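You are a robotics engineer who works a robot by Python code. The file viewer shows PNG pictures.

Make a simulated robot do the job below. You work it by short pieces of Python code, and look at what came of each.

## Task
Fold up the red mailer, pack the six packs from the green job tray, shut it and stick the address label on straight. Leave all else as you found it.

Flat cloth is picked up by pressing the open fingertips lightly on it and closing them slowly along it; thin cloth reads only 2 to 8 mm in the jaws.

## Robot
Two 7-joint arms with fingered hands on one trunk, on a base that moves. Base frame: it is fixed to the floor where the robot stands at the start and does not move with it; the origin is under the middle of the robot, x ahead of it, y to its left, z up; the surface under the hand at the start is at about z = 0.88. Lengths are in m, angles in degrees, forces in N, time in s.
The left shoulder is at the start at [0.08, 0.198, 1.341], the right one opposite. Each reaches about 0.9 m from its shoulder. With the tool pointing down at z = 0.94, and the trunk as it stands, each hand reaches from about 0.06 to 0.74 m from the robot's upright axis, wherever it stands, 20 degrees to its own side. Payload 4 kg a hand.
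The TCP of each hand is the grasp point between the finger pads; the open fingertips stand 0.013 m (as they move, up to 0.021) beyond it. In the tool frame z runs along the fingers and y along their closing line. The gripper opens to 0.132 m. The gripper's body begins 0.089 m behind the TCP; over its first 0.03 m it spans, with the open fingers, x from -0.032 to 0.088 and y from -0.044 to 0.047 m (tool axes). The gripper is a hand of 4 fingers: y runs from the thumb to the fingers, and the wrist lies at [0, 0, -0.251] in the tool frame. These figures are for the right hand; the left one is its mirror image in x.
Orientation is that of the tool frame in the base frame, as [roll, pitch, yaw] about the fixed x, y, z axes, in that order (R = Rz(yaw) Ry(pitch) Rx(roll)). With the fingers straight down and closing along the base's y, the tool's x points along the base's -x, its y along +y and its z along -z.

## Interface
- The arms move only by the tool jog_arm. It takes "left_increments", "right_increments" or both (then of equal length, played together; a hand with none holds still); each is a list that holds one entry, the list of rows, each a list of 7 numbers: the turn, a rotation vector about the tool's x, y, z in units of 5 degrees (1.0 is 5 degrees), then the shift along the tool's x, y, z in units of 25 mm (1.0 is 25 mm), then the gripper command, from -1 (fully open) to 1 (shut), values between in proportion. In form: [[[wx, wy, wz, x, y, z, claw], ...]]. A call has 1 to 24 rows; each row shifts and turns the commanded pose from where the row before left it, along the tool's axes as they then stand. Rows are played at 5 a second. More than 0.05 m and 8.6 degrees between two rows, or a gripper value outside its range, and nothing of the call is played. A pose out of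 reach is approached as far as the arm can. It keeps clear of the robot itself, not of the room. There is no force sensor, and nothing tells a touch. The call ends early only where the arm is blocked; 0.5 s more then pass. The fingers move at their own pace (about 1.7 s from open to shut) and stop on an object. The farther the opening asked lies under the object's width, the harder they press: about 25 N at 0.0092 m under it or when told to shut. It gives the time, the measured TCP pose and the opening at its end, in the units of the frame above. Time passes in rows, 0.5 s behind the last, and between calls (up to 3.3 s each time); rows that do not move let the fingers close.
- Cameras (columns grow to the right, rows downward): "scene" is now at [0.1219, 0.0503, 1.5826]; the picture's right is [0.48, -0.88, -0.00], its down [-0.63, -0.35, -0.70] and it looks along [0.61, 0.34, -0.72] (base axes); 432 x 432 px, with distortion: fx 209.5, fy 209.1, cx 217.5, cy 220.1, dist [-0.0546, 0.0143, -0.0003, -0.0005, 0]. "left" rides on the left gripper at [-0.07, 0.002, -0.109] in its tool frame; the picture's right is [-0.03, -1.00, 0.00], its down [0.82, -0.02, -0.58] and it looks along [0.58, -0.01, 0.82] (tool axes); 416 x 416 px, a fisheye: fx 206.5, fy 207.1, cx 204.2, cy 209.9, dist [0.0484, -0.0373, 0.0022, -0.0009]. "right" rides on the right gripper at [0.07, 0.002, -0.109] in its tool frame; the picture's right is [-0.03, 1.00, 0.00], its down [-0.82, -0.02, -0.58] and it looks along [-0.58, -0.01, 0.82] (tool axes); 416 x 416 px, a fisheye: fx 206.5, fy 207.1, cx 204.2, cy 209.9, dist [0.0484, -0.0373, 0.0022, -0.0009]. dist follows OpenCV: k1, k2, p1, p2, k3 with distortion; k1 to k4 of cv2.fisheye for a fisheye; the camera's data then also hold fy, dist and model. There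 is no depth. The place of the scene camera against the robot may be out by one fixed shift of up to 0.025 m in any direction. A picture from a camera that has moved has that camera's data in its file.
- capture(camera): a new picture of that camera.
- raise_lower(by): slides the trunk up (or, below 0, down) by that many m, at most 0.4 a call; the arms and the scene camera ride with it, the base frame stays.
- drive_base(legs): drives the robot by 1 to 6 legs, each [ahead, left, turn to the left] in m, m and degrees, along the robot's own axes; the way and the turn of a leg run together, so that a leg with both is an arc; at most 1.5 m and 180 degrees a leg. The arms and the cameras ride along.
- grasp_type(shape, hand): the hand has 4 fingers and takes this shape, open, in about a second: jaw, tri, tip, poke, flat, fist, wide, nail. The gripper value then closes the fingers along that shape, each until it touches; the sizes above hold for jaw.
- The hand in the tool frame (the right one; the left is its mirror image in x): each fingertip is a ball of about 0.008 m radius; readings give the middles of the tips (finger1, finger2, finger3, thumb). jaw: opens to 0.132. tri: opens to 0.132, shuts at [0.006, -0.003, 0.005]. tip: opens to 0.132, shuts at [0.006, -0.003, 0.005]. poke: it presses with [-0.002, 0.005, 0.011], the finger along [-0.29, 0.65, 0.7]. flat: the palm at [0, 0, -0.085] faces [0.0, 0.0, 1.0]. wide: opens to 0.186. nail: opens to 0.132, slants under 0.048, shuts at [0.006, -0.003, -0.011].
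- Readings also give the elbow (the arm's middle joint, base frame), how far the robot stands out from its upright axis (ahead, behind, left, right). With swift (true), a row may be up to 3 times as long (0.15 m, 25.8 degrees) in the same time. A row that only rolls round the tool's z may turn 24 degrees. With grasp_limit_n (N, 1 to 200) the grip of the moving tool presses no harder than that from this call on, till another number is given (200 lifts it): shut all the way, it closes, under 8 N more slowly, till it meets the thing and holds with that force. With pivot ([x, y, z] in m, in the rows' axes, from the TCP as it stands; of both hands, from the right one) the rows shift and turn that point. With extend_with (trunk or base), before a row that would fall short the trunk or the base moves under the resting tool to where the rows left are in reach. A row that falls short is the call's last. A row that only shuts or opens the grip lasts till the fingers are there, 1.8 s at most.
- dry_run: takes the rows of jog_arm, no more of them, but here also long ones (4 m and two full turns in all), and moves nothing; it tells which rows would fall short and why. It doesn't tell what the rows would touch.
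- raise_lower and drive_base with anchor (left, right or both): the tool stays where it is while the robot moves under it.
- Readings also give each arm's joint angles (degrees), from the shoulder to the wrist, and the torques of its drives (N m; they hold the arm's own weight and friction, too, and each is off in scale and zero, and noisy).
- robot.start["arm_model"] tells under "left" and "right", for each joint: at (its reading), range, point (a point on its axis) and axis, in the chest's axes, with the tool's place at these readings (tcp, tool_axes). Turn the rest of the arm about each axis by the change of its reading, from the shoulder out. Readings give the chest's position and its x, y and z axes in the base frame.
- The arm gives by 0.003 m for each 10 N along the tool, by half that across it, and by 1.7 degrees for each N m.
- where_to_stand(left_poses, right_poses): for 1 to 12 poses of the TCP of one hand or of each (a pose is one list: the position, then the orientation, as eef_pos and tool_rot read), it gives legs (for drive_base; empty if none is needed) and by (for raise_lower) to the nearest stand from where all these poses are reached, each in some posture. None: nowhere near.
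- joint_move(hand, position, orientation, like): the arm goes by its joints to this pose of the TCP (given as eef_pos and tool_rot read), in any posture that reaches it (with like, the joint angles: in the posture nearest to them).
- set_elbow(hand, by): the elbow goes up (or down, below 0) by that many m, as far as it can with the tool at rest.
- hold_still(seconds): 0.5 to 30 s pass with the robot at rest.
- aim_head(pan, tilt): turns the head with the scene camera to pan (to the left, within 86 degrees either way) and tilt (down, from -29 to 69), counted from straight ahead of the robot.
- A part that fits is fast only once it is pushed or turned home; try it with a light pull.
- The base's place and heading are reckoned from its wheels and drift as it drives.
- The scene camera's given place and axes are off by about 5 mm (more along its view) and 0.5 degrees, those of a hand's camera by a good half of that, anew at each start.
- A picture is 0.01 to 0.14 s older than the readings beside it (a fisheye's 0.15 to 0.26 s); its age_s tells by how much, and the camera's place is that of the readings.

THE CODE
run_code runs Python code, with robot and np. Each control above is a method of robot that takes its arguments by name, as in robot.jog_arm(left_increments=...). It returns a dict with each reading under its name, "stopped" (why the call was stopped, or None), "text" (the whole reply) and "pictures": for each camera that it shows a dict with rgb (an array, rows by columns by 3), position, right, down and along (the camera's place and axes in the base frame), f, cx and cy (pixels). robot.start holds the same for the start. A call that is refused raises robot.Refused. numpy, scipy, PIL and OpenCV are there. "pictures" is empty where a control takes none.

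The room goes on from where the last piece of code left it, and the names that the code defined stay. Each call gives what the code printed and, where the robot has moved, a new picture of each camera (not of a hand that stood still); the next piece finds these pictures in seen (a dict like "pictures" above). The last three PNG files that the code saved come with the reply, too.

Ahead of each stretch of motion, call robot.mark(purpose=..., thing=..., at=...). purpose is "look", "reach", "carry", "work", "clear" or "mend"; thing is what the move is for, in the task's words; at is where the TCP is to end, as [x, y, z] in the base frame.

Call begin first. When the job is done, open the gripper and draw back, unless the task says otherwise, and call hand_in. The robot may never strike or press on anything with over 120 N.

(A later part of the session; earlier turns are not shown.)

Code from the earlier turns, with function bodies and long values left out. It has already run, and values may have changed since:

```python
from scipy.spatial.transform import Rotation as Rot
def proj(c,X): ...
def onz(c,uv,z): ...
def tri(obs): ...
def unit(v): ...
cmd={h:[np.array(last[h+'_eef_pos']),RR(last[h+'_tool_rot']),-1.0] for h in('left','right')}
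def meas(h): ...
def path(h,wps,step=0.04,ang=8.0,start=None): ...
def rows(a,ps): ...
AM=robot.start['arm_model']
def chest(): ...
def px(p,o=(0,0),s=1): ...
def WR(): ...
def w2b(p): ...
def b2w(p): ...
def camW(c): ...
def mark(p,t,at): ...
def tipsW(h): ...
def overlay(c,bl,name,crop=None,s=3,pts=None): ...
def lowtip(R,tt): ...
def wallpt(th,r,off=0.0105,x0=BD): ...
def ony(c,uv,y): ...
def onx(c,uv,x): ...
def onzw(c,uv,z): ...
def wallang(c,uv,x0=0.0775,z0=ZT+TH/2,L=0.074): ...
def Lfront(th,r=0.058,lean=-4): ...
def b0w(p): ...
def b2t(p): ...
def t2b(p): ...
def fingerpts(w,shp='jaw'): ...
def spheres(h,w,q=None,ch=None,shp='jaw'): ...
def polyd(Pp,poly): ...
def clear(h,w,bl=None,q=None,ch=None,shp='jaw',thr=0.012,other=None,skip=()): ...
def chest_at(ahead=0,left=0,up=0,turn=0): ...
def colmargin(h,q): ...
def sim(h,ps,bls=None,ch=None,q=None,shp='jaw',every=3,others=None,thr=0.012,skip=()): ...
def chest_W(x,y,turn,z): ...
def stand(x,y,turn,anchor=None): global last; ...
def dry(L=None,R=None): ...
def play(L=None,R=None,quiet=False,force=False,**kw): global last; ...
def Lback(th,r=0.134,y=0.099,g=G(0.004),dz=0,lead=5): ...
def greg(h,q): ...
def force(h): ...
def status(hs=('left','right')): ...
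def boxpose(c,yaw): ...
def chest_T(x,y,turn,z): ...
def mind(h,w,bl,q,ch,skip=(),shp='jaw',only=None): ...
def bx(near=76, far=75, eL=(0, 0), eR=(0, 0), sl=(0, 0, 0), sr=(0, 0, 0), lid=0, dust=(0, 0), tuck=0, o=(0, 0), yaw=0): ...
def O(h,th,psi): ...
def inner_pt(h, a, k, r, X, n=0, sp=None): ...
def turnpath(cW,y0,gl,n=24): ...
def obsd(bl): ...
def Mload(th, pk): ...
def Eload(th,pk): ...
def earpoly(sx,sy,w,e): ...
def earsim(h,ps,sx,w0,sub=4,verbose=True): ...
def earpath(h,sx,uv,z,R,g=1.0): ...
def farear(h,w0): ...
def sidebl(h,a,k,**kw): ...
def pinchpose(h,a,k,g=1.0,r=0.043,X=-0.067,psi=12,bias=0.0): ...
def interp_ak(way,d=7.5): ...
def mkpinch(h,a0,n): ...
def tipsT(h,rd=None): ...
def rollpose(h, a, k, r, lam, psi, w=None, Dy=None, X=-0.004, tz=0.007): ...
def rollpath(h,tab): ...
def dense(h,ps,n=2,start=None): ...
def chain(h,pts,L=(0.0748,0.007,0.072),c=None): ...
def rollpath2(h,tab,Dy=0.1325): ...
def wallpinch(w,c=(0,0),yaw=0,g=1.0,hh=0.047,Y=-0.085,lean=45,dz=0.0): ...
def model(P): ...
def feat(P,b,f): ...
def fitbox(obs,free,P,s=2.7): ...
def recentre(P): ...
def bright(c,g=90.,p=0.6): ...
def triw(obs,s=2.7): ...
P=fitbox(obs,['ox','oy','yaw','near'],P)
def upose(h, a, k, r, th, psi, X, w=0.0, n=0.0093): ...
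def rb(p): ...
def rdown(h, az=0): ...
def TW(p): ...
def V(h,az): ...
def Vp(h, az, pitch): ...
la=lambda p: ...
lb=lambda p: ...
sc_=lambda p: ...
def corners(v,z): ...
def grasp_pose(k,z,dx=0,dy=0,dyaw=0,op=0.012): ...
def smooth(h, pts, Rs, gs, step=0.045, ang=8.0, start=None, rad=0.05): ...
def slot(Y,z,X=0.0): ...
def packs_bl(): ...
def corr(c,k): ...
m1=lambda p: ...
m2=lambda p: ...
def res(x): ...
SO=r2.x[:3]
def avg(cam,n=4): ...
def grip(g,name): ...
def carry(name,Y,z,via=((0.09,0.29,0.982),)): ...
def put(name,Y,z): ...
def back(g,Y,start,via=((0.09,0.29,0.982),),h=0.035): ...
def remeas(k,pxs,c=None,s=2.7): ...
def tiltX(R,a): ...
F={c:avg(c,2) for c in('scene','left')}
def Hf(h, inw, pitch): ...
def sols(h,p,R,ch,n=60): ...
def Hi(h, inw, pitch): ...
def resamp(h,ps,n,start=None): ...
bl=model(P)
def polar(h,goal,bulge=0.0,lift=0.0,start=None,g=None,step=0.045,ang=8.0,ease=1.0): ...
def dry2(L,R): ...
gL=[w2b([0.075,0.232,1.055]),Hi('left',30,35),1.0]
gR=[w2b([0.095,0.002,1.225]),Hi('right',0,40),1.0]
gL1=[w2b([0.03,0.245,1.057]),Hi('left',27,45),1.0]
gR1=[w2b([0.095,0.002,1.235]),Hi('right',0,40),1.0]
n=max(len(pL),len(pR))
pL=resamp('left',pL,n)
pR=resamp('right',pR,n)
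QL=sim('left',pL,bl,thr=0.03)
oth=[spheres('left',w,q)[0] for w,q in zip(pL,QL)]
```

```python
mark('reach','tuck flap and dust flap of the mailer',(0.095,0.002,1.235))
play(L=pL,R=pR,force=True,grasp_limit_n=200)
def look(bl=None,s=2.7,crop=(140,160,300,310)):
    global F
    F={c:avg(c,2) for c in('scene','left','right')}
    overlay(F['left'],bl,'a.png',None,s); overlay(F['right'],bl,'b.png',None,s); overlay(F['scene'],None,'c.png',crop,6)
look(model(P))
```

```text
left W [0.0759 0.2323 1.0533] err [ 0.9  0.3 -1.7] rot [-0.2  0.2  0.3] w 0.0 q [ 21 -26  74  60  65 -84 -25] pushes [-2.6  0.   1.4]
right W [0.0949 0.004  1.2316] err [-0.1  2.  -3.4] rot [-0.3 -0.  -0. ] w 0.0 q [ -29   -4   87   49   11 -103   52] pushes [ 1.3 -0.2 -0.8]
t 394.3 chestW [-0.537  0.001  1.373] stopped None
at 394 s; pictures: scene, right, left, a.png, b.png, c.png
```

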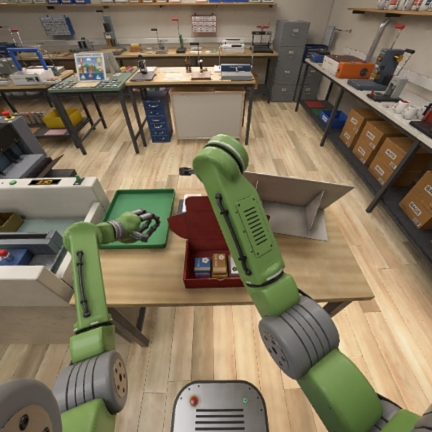

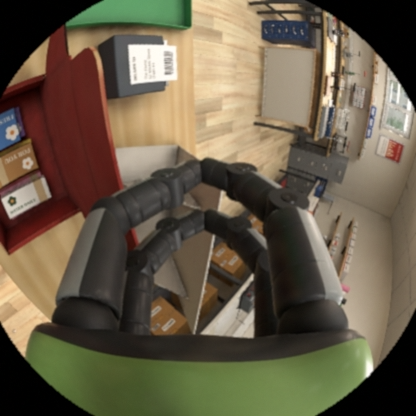

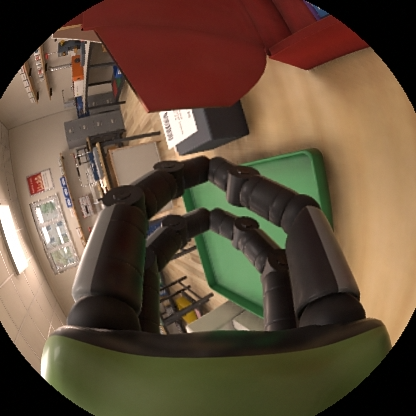

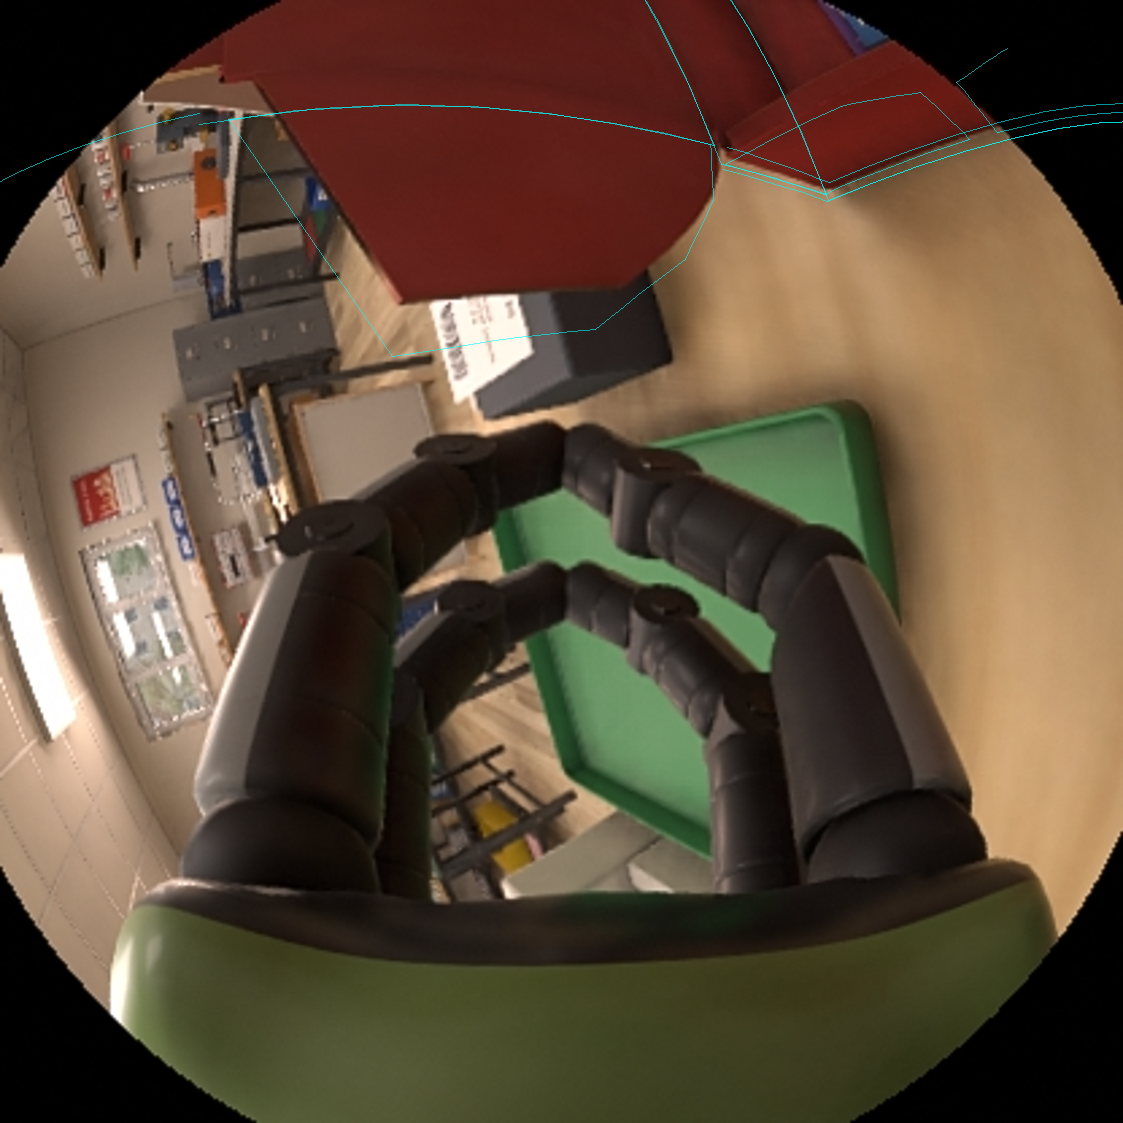

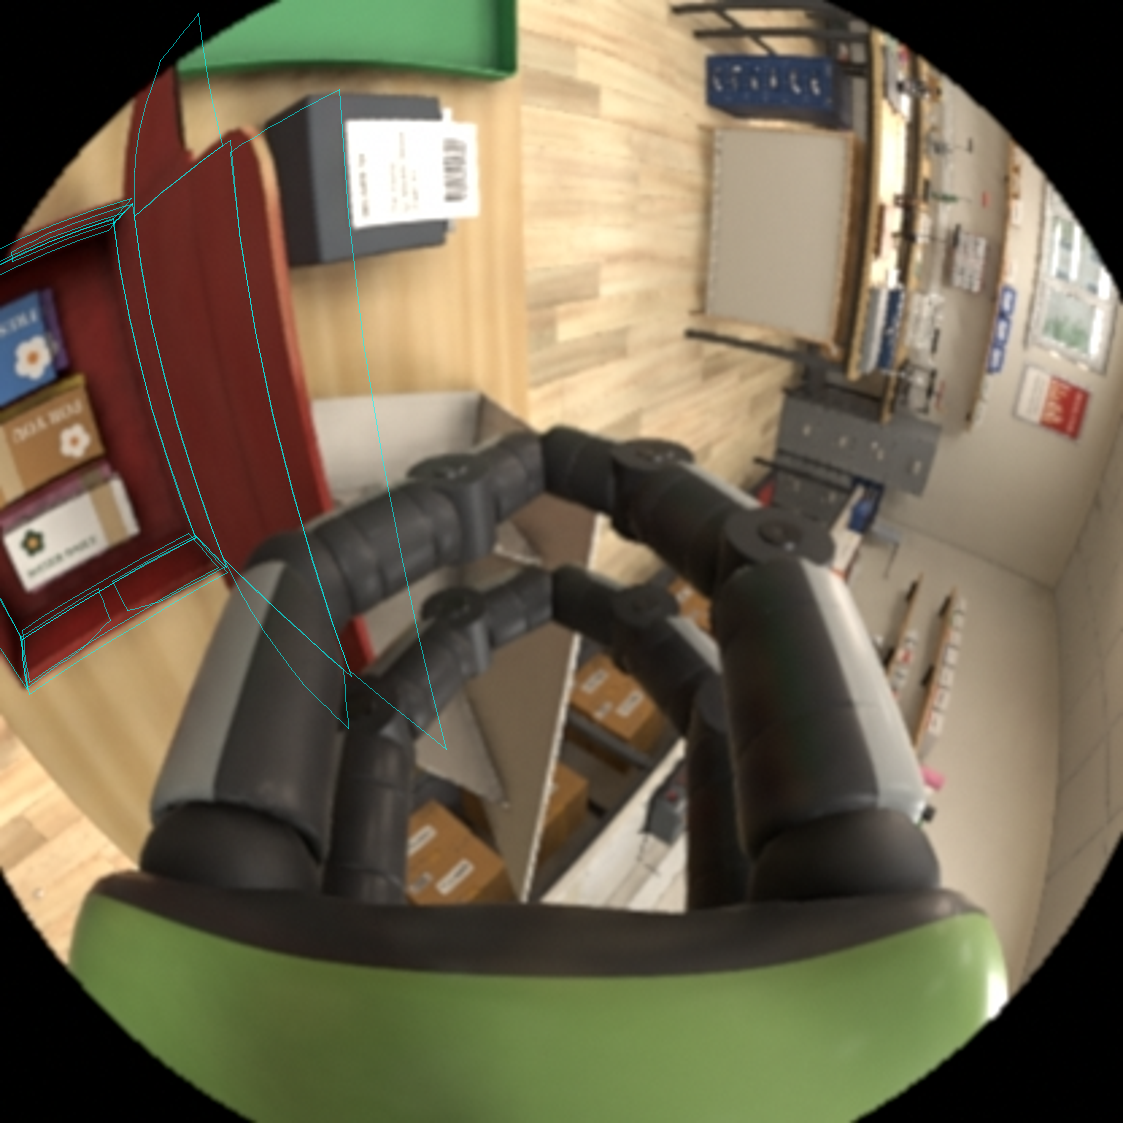

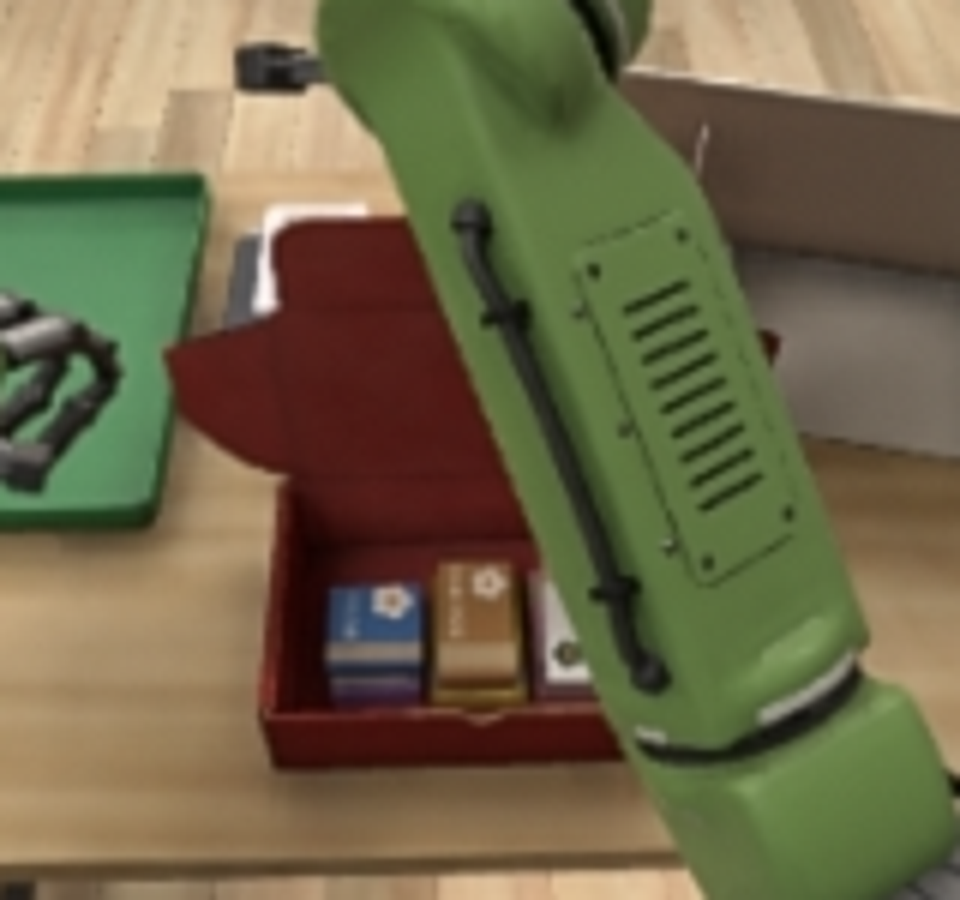

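```python
overlay(bright(F['left'],200,0.7),None,'a.png',(40,0,320,130),4.2); overlay(bright(F['right'],200,0.7),None,'b.png',(0,10,160,270),4.4)
```

```text
at 394 s; pictures: a.png, b.png
```

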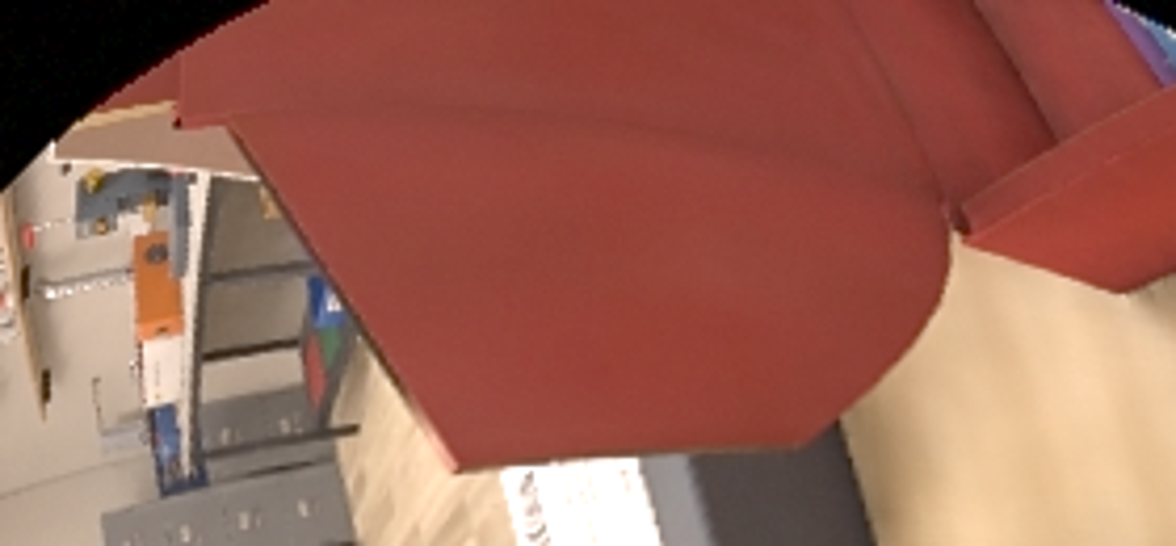

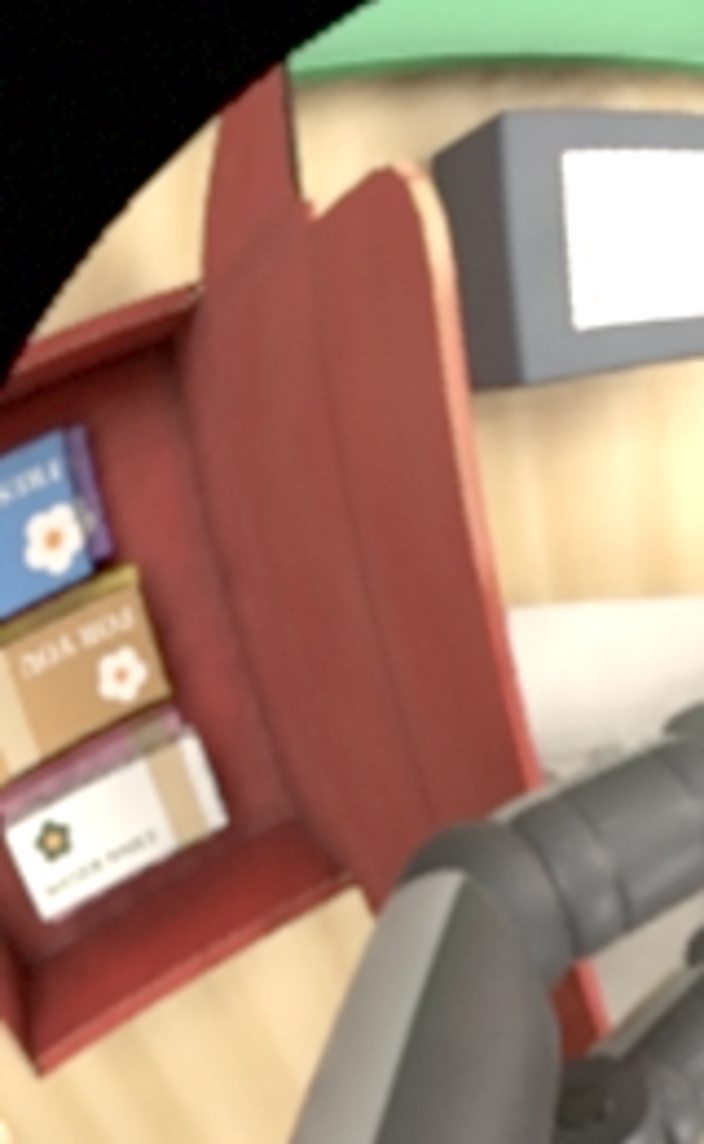

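```python
cl,cr=camW(F['left']),camW(F['right'])
L_=lambda p:px(p,(40,0),4.2); R_=lambda p:px(p,(0,10),4.4)
for nm,a,b in [('lid corner',(177,125),(308,203)),('flap top root',(230,124),(300,203)),('flap outer top',(455,469),(284,62)),('hinge corner',(947,205),(200,290)),('wall top outer back',(968,240),(196,284))]:
    X,r=tri([(cl,L_(a)),(cr,R_(b))]); print(nm,np.round(X,4),np.round(r,1))
def onplane(c,uv,p0,n):
    a=np.array(onz(c,uv,0.0)).ravel()-c['position']; a=unit(a)
    if a@c['along']<0: a=-a
    return c['position']+a*((p0-c['position'])@n)/(a@n)
for lean in(4,6,8):
    n=Rot.from_euler('z',P['yaw'],degrees=True).apply([np.cos(np.radians(lean)),0,np.sin(np.radians(lean))]); p0=slot(0,0.9534,0.0805)
    print(lean,[np.round(onplane(cl,L_(a),p0,n),4).tolist() for a in[(177,125),(455,469),(800,443),(947,205),(940,300),(880,378)]])
    print('  ',[np.round(onplane(cr,R_(a),p0,n),4).tolist() for a in[(308,203),(350,500),(432,300),(480,600),(525,790),(590,1040)]])
```

```text
lid corner [0.067  0.1137 1.1111] [[-0.4  0.9]
 [-0.5  0.5]]
flap top root [0.0672 0.1153 1.1037] [[-0.6  1.4]
 [-0.7  0.8]]
flap outer top [0.0749 0.1666 1.0749] [[ 3.4 -9. ]
 [ 3.  -4.5]]
hinge corner [0.0667 0.1201 0.9682] [[-1.5  1.9]
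 [-1.2  1.2]]
wall top outer back [0.0684 0.1248 0.96  ] [[-0.3  0.4]
 [-0.2  0.2]]
4 [[0.0641, 0.1157, 1.1111], [0.0649, 0.1754, 1.0818], [0.069, 0.1738, 1.0234], [0.0754, 0.1092, 0.9516], [0.0735, 0.1388, 0.9696], [0.0711, 0.1602, 0.9981]]
   [[0.0631, 0.1111, 1.1259], [0.0643, 0.0533, 1.126], [0.0593, 0.0828, 1.1899], [0.0601, 0.0434, 1.1895], [0.0607, 0.0145, 1.1895], [0.0622, -0.0397, 1.1846]]
6 [[0.0584, 0.1212, 1.1116], [0.0601, 0.1771, 1.0836], [0.0663, 0.1748, 1.0259], [0.0755, 0.1091, 0.9515], [0.0728, 0.1393, 0.9705], [0.0692, 0.161, 1.0002]]
   [[0.0539, 0.1044, 1.1577], [0.0548, 0.0571, 1.1578], [0.0482, 0.0808, 1.216], [0.0489, 0.0505, 1.2156], [0.0494, 0.0283, 1.2156], [0.0507, -0.0137, 1.2114]]
8 [[0.0526, 0.1268, 1.112], [0.0552, 0.1788, 1.0854], [0.0633, 0.1758, 1.0287], [0.0755, 0.109, 0.9514], [0.0721, 0.1398, 0.9716], [0.0672, 0.162, 1.0025]]
   [[0.0403, 0.0946, 1.2044], [0.0409, 0.0627, 1.2045], [0.0344, 0.0783, 1.2487], [0.0348, 0.0595, 1.2484], [0.0351, 0.0458, 1.2484], [0.0361, 0.0194, 1.2455]]
at 394 s; pictures: none, as the robot has not moved
```

```python
cs=camW(F['scene']); S_=lambda p:px(p,(140,160),6)
from scipy.optimize import least_squares
ref=[((277,312),(0.066,0.114,1.112)),((260,712),slot(0.1245,0.954,-0.083)),((272,766),slot(0.1245,0.879,-0.083)),((277,483),slot(0.1245,0.954,0.082))]
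def res(x):
    c=dict(cs); c['position']=cs['position']+x
    return np.concatenate([proj(c,np.array(p)).ravel()-S_(u) for u,p in ref]+[(x+SO)*30])
r=least_squares(res,-SO); print(r.x,np.round(r.fun,1)); cs2=dict(cs); cs2['position']=cs['position']+r.x
lean=4; n=Rot.from_euler('z',P['yaw'],degrees=True).apply([np.cos(np.radians(lean)),0,np.sin(np.radians(lean))]); p0=slot(0,0.9534,0.081)
for a in[(277,312),(400,308),(400,219),(165,355),(175,403),(285,473),(781,335),(480,716)]: print(a,np.round(onplane(cs2,S_(a),p0,n),4))
```

```text
[-0.00041381  0.00658836 -0.00886927] [-0.8  0.7 -0.2  0.   0.4  0.5  0.8 -1.3 -0.1  0.1  0.2]
(277, 312) [0.0643 0.1106 1.1169]
(400, 308) [0.0655 0.0441 1.1188]
(400, 219) [0.0609 0.0413 1.1867]
(165, 355) [0.0654 0.1779 1.081 ]
(175, 403) [0.0685 0.1806 1.0353]
(285, 473) [0.0751 0.1244 0.9581]
(781, 335) [ 0.0719 -0.168   1.0912]
(480, 716) [ 0.106  -0.0039  0.5544]
at 394 s; pictures: none, as the robot has not moved
```

```python
p,R=meas('right'); c=F['right']
def totool(uv,x):
    cw=camW(c); pw_=b2w(p); Rw=WR().inv()*R
    X=onplane(cw,px(uv,s=2.7),pw_+Rw.apply([x,0,0]),Rw.apply([1,0,0])); return np.round(Rw.inv().apply(X-pw_),4)
for uv,x in[((452,472),0.028),((652,460),0.028),((780,535),0.03),((462,607),-0.008),((647,603),-0.008),((547,465),0.018),((553,595),-0.018)]: print(uv,totool(uv,x))
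S,N=spheres('right',[p,R,1.0]); overlay(c,None,'b.png',(40,130,380,350),3.3,pts=b2w(S[:40,:3]));
```

```text
(452, 472) [ 0.028  -0.0178 -0.016 ]
(652, 460) [ 0.028   0.0194 -0.0127]
(780, 535) [ 0.03    0.0338 -0.0426]
(462, 607) [-0.008  -0.0208 -0.0109]
(647, 603) [-0.008   0.0212 -0.0107]
(547, 465) [ 0.018  -0.0008  0.0072]
(553, 595) [-0.018  -0.0003  0.0056]
at 394 s; pictures: b.png
```

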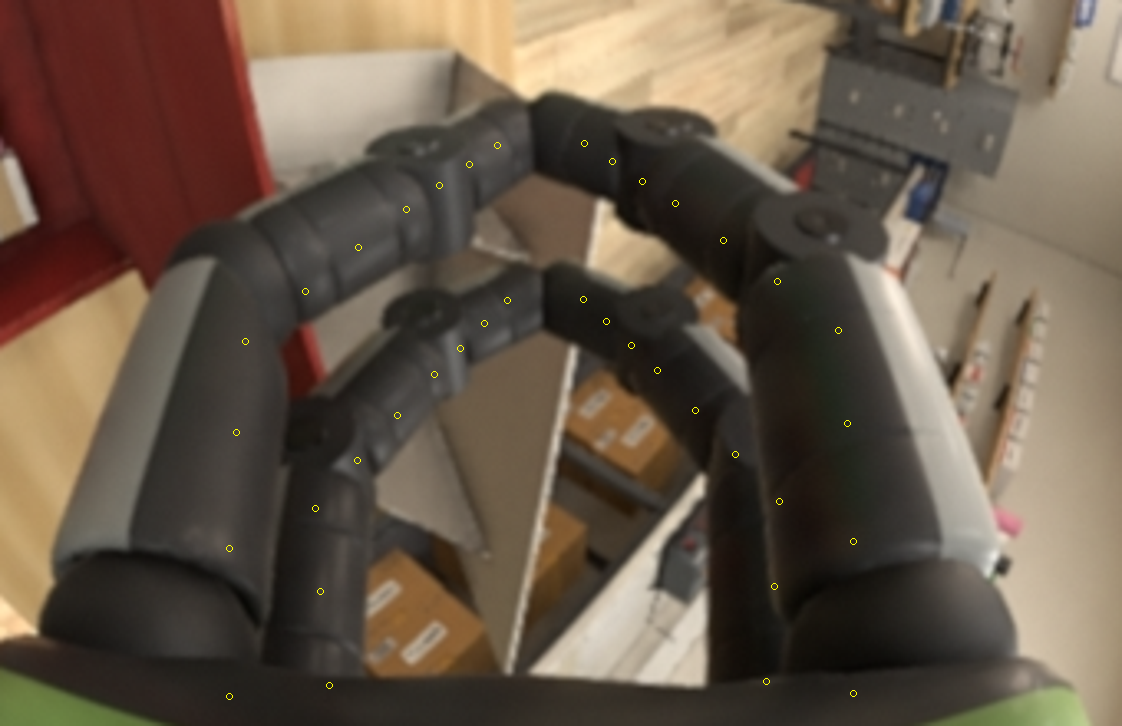

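```python
LD=dict(Hx=0.0785,Hz=0.9525,LL=0.161,TL=0.067,FY=0.112,FW=0.061)
uu=lambda a:np.array([-np.sin(np.radians(a)),0,np.cos(np.radians(a))])
def bw(v): return slot(v[1],v[2],v[0])
def Hh(): return np.array([LD['Hx'],0,LD['Hz']])
def edge(phi,th,a=None): return Hh()+LD['LL']*uu(phi)+(a or LD['TL'])*uu(phi+th)
def flap(s,phi,de,u,d): return Hh()+u*uu(phi)+np.array([0,s*(LD['FY']+d*np.cos(np.radians(de))),0])+d*np.sin(np.radians(de))*uu(phi+90)
def lidbl(phi,th,dl,dr,full=True):
    b={k:v for k,v in model(P).items() if k in('front','back','outerL','outerR','innerL','innerR')} if full else {}
    Y=np.array([0,1.,0]); C=Hh()+LD['LL']*uu(phi); E=edge(phi,th)
    b['lid']=np.array([bw(v) for v in(Hh()+Y*.113,Hh()-Y*.113,C-Y*.113,C+Y*.113)]); b['tuck']=np.array([bw(v) for v in(C+Y*.11,C-Y*.11,E-Y*.11,E+Y*.11)])
    for nm,s,de in(('flapl',1,dl),('flapr',-1,dr)): b[nm]=np.array([bw(flap(s,phi,de,u,d)) for u,d in((0.002,0),(0.019,0.027),(0.047,0.048),(0.073,0.061),(0.129,0.061),(0.152,0))])
    return b
def tuckpose(phi,th,pitch,press):
    R=Hi('right',0,pitch); sy=-np.sign(R.apply([0,1,0])[2]); E=edge(phi,th); d=unit(Hh()-E)
    return [w2b(bw(E+d*press))-R.apply([0,sy*0.033,-0.017]),R,1.0]
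K1=[(4.3,0,33,-0.012),(4.3,0,29,-0.003),(4.5,0,28,0.0005),(6.5,1.5,28,0.002),(8.5,4,28,0.003),(9,10,27,0.004),(9,18,26,0.004),(9,27,24,0.004),(9,36,23,0.004)]
K2=[(9,46,21,0.004),(9,57,19,0.003),(9,68,17,0.003),(9,79,15,0.003),(9,90,13,0.003),(9,101,11,0.003),(9,112,10,0.003)]
ps=[tuckpose(*k) for k in K1+K2]
sim('right',ps,[lidbl(k[0],k[1],0,0) for k in K1+K2],every=1,thr=0.015); print(dry(R=ps))
overlay(F['right'],lidbl(4.3,0,0,0),'b.png',None,2.7); overlay(F['left'],lidbl(4.3,0,0,0),'a.png',None,2.7);
```

```text
r 0 [0.09  0.003 1.21 ] [-30 -14  84  58   2 -91  50]   dist-tuck 12
r 1 [0.089 0.003 1.203] [-31 -17  82  62  -3 -85  49]   dist-tuck 4
r 2 [0.088 0.003 1.2  ] [-31 -19  81  64  -4 -83  49]   dist-tuck 1
r 3 [0.079 0.003 1.198] [-32 -21  81  65  -5 -83  50]   mid-tuck 0
r 4 [0.068 0.002 1.195] [-33 -23  82  68  -5 -84  51]   mid-tuck -1
r 5 [0.059 0.002 1.193] [-33 -26  82  70  -7 -83  51]   mid-tuck -2
r 6 [0.051 0.002 1.19 ] [-34 -29  81  73  -9 -82  52]   mid-tuck -2
r 7 [0.041 0.002 1.185] [-36 -32  80  76 -12 -79  53]   mid-tuck -2
r 8 [0.033 0.002 1.179] [-37 -34  79  78 -14 -77  54]   mid-tuck -2
r 9 [0.025 0.002 1.171] [-38 -36  77  81 -18 -74  56]   mid-tuck -2
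r 10 [0.017 0.001 1.162] [-39 -38  75  83 -22 -71  58]   mid-tuck -1
r 11 [0.012 0.001 1.151] [-40 -40  72  84 -27 -67  60]   mid-tuck -1
r 12 [0.01  0.001 1.139] [-41 -40  69  85 -32 -64  63]   dist-tuck -1
r 13 [0.01  0.001 1.127] [-41 -40  66  85 -36 -60  66]   dist-tuck -2
r 14 [0.012 0.001 1.115] [-41 -39  63  84 -41 -57  69]   dist-tuck -3
r 15 [0.017 0.001 1.104] [-40 -37  60  83 -45 -54  71]   tip-tuck -7
True
at 394 s; pictures: scene, b.png, a.png
```

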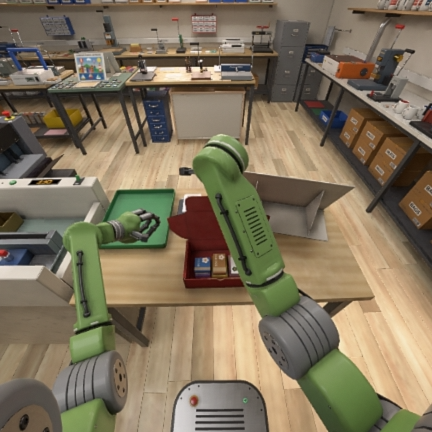

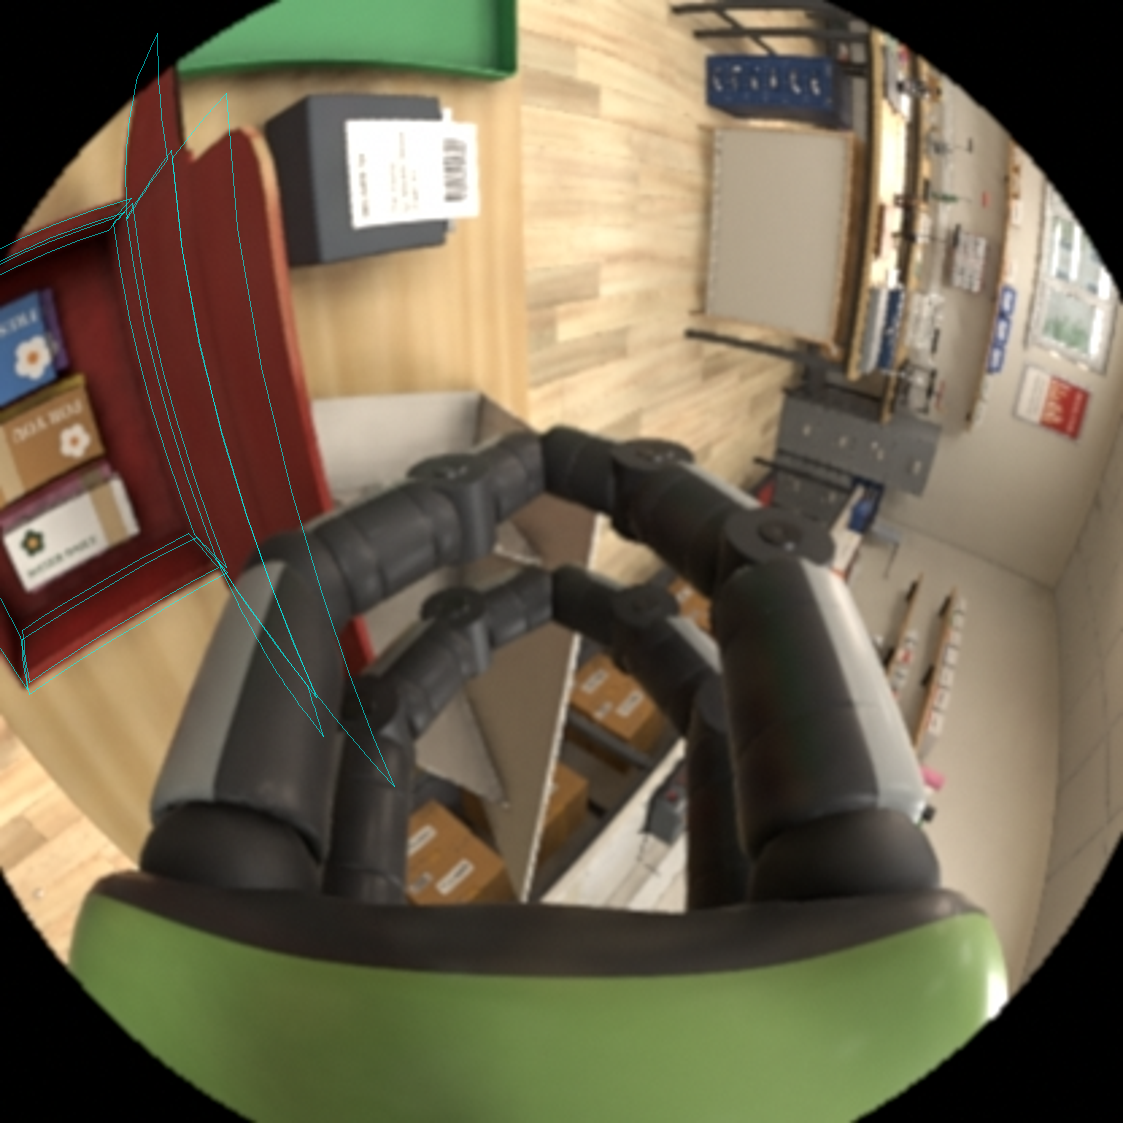

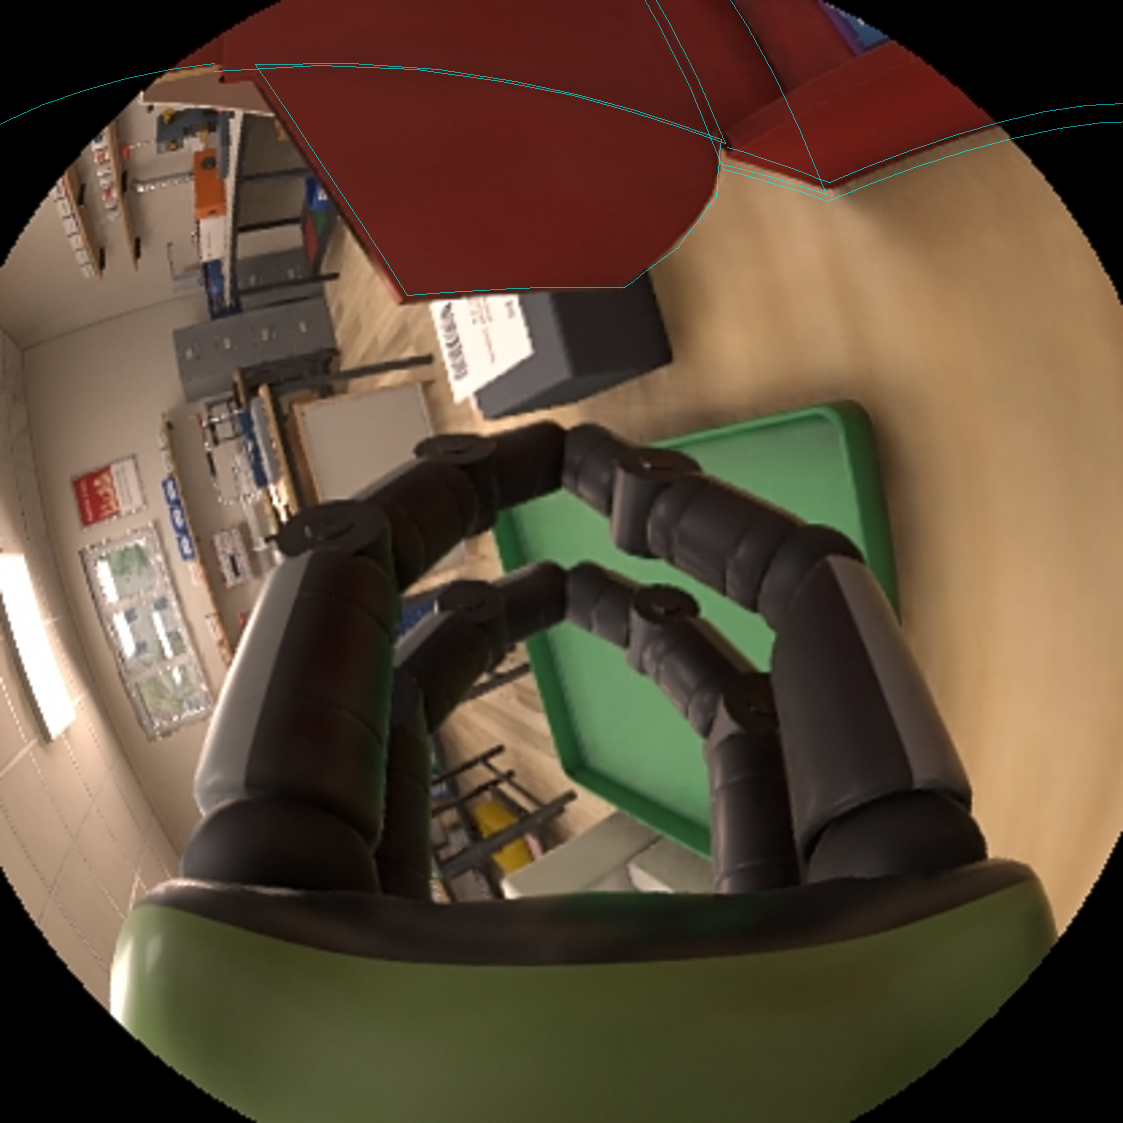

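```python
K1=[(3,0,34,-0.014),(3,0,29,-0.004),(3.2,0,28,0.0),(5.5,1.5,28,0.0015),(7.5,4,28,0.0025),(8.5,10,27,0.0035),(8.5,18,26,0.004),(8.5,27,24,0.004),(8.5,36,23,0.004)]
ps=[tuckpose(*k) for k in K1]
mark('work','tuck flap of the mailer',b2w(tuckpose(*K2[-1])[0]))
play(R=ps); look(lidbl(8.5,36,0,0))
```

```text
right W [0.0328 0.0048 1.1873] err [-1.8  3.   7.8] rot [-0.3 -0.3 -0.1] w 0.0 q [-37 -34  81  76 -15 -78  54] pushes [  5.3   1.2 -12.9]
t 396.5 chestW [-0.542 -0.001  1.376] stopped None
at 397 s; pictures: scene, right, a.png, b.png, c.png
```

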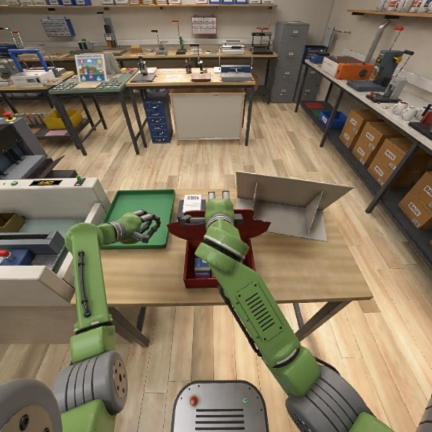

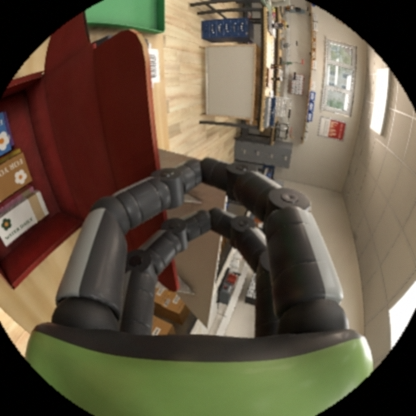

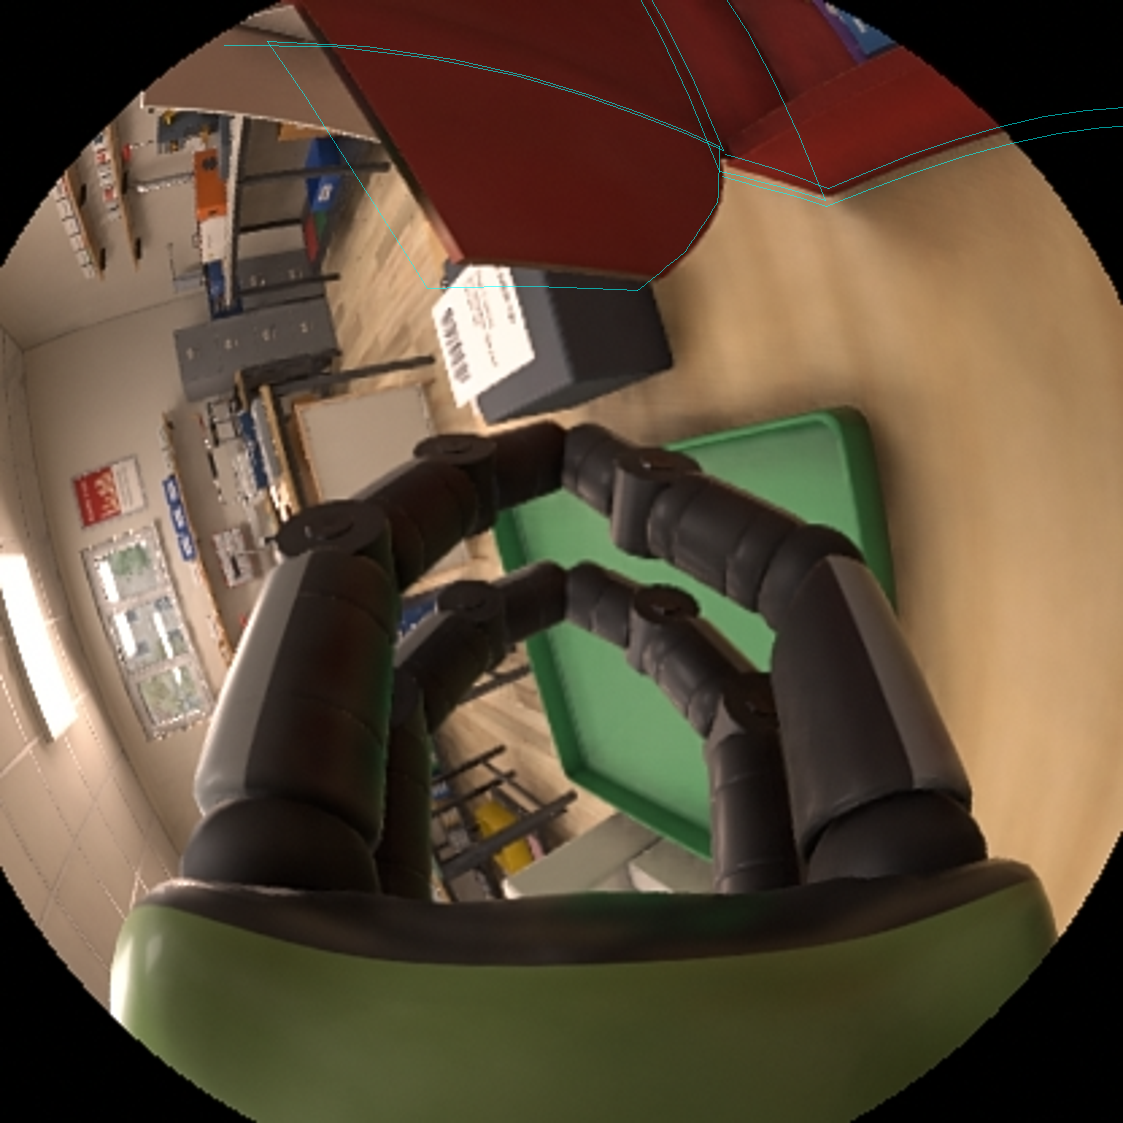

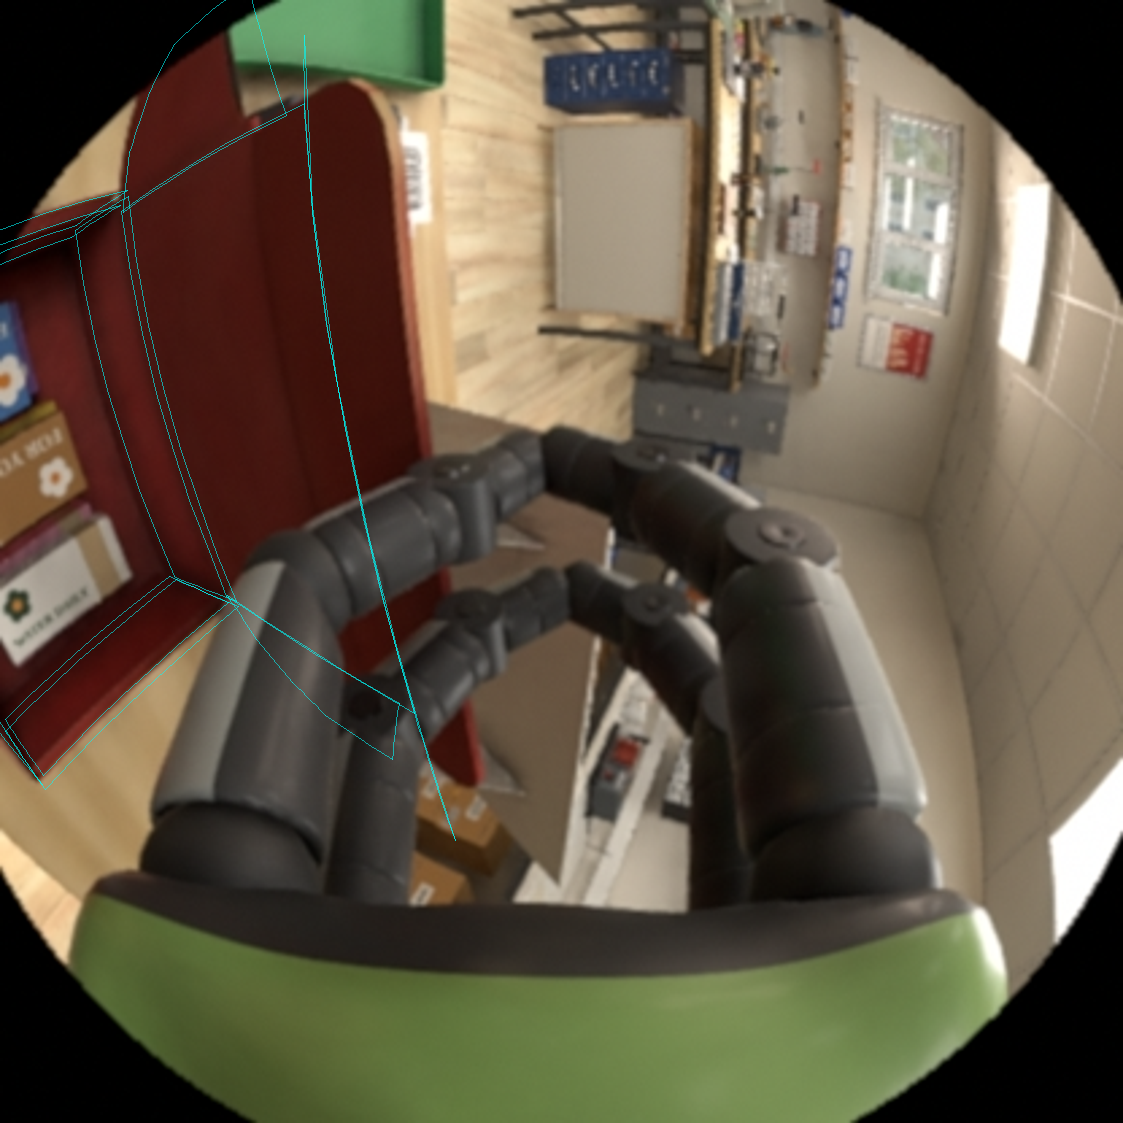

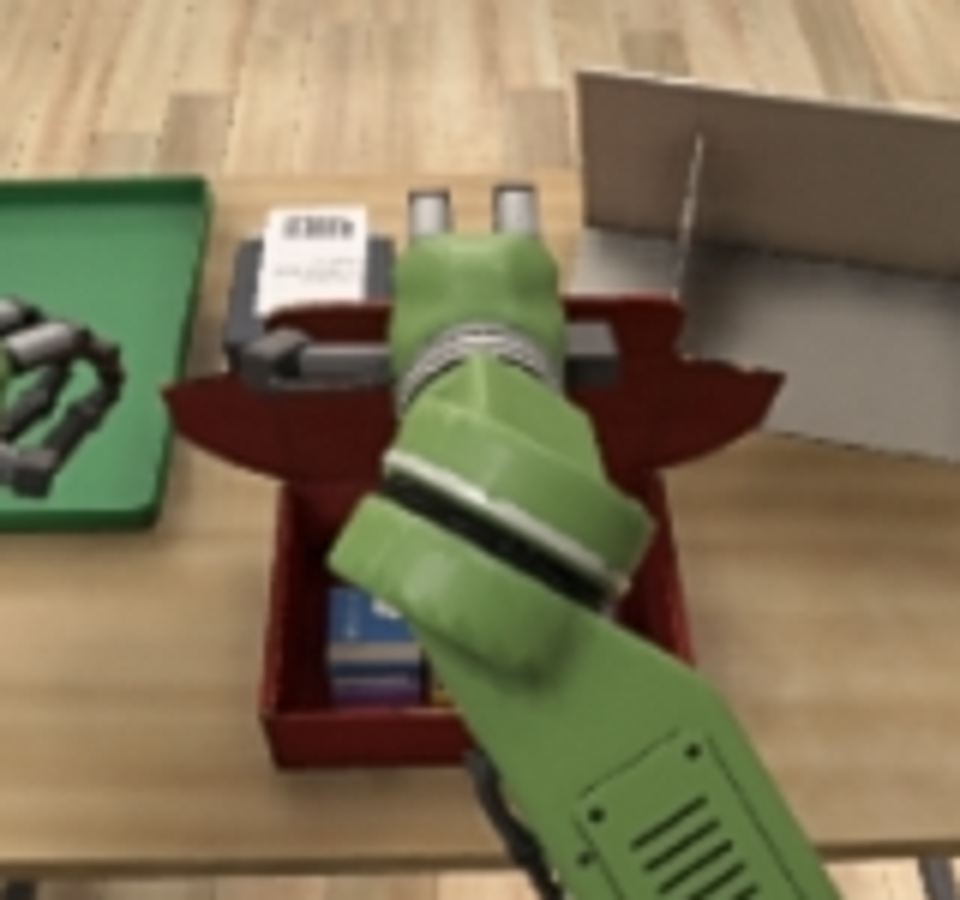

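```python
def tobox(Pw): return Rot.from_euler('z',-P['yaw'],degrees=True).apply(np.array(Pw)-[P['ox'],P['oy'],0])
def linedist(c,uv,A_,B_):
    q=proj(camW(c),np.array([A_+(B_-A_)*t for t in np.linspace(-0.1,1.1,200)])); i=np.argmin(np.linalg.norm(q-uv,axis=1)); i=min(max(i,1),198)
    t=unit(q[i+1]-q[i-1]); return t[0]*(uv-q[i])[1]-t[1]*(uv-q[i])[0]
def fitlid(obs,x0,free=('phi','th'),s=2.7):
    # obs: (camera, pixel, panel, i, j): pixel lies on the edge i-j (or at corner i, if j is None)
    x0=dict(x0)
    def res(v):
        x=dict(x0); x.update(zip(free,v)); b=lidbl(x['phi'],x['th'],x['dl'],x['dr']); out=[]
        for c,uv,k,i,j in obs:
            if j is None: out+=list(proj(camW(F[c]),b[k][i]).ravel()-px(uv,s=s))
            else: out.append(linedist(F[c],px(uv,s=s),b[k][i],b[k][j]))
        return np.array(out)
    r=least_squares(res,[x0[k] for k in free],diff_step=1e-3); x0.update(zip(free,r.x)); print({k:round(float(x0[k]),1) for k in free},np.round(r.fun,1)); return x0
X0=dict(phi=14.,th=12.,dl=0.,dr=0.)
X0=fitlid([('right',(257,120),'tuck',0,1),('right',(275,330),'tuck',0,1),('right',(305,500),'tuck',0,1),('right',(397,200),'tuck',2,3),('right',(413,350),'tuck',2,3),('right',(478,770),'tuck',2,3),('left',(460,262),'flapl',4,None)],X0)
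overlay(bright(F['right'],200,0.7),lidbl(X0['phi'],X0['th'],0,0),'b.png',(20,0,260,310),3.6); print(np.round(tipsW('right'),4))
```

```text
{'phi': 14.1, 'th': 7.1} [-1.1  1.4  4.  -0.1  0.5 -0.6  2.8 -1.9]
[[ 0.0393  0.0227  1.1888]
 [ 0.0427 -0.0132  1.1936]
 [ 0.0364 -0.0132  1.1878]
 [ 0.0341  0.0231  1.1813]]
at 397 s; pictures: b.png
```

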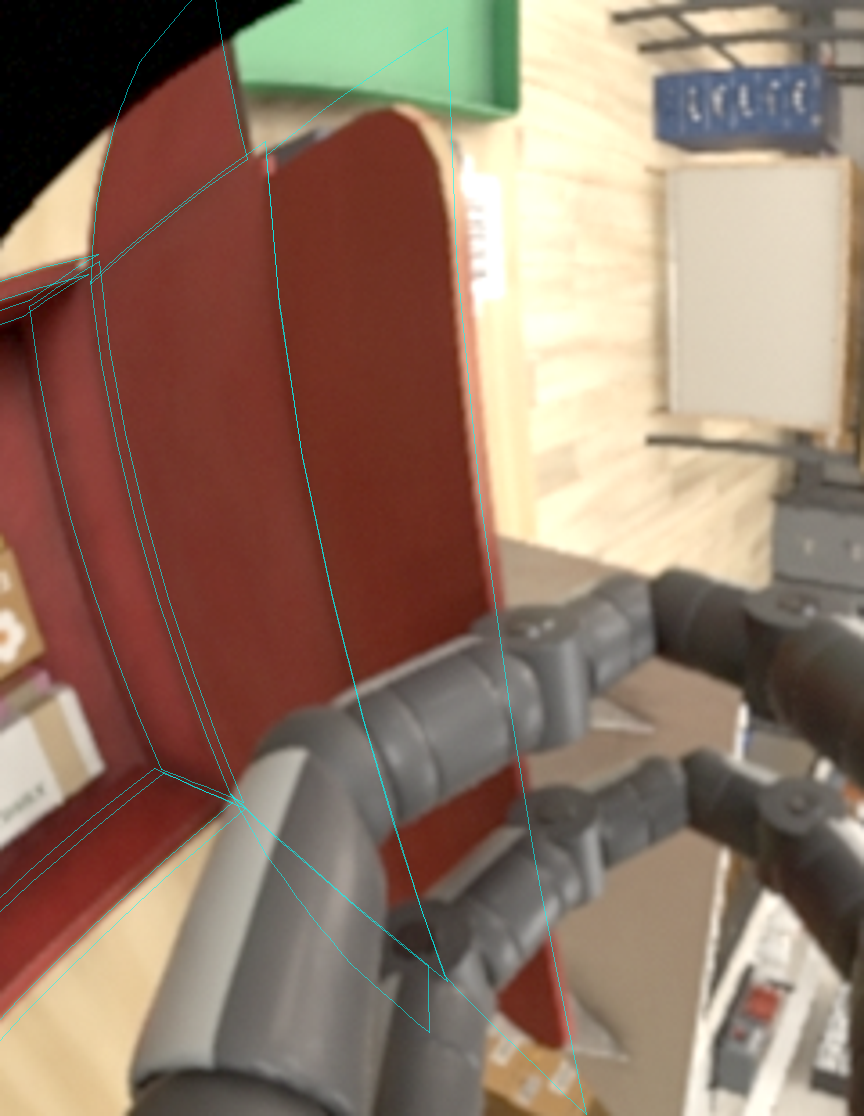

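```python
ps=[tuckpose(*k) for k in [(7.5,44,21,0.004),(7,52,20,0.004)]]
play(R=ps); look(lidbl(7,52,0,0))
```

```text
right W [0.0223 0.0052 1.1759] err [-4.9  3.5  7.6] rot [ 0.1 -0.1  0.1] w 0.0 q [-38 -37  77  80 -20 -73  57] pushes [  6.7   1.  -11.5]
t 397.4 chestW [-0.542 -0.     1.376] stopped None
at 398 s; pictures: scene, right, a.png, b.png, c.png
```

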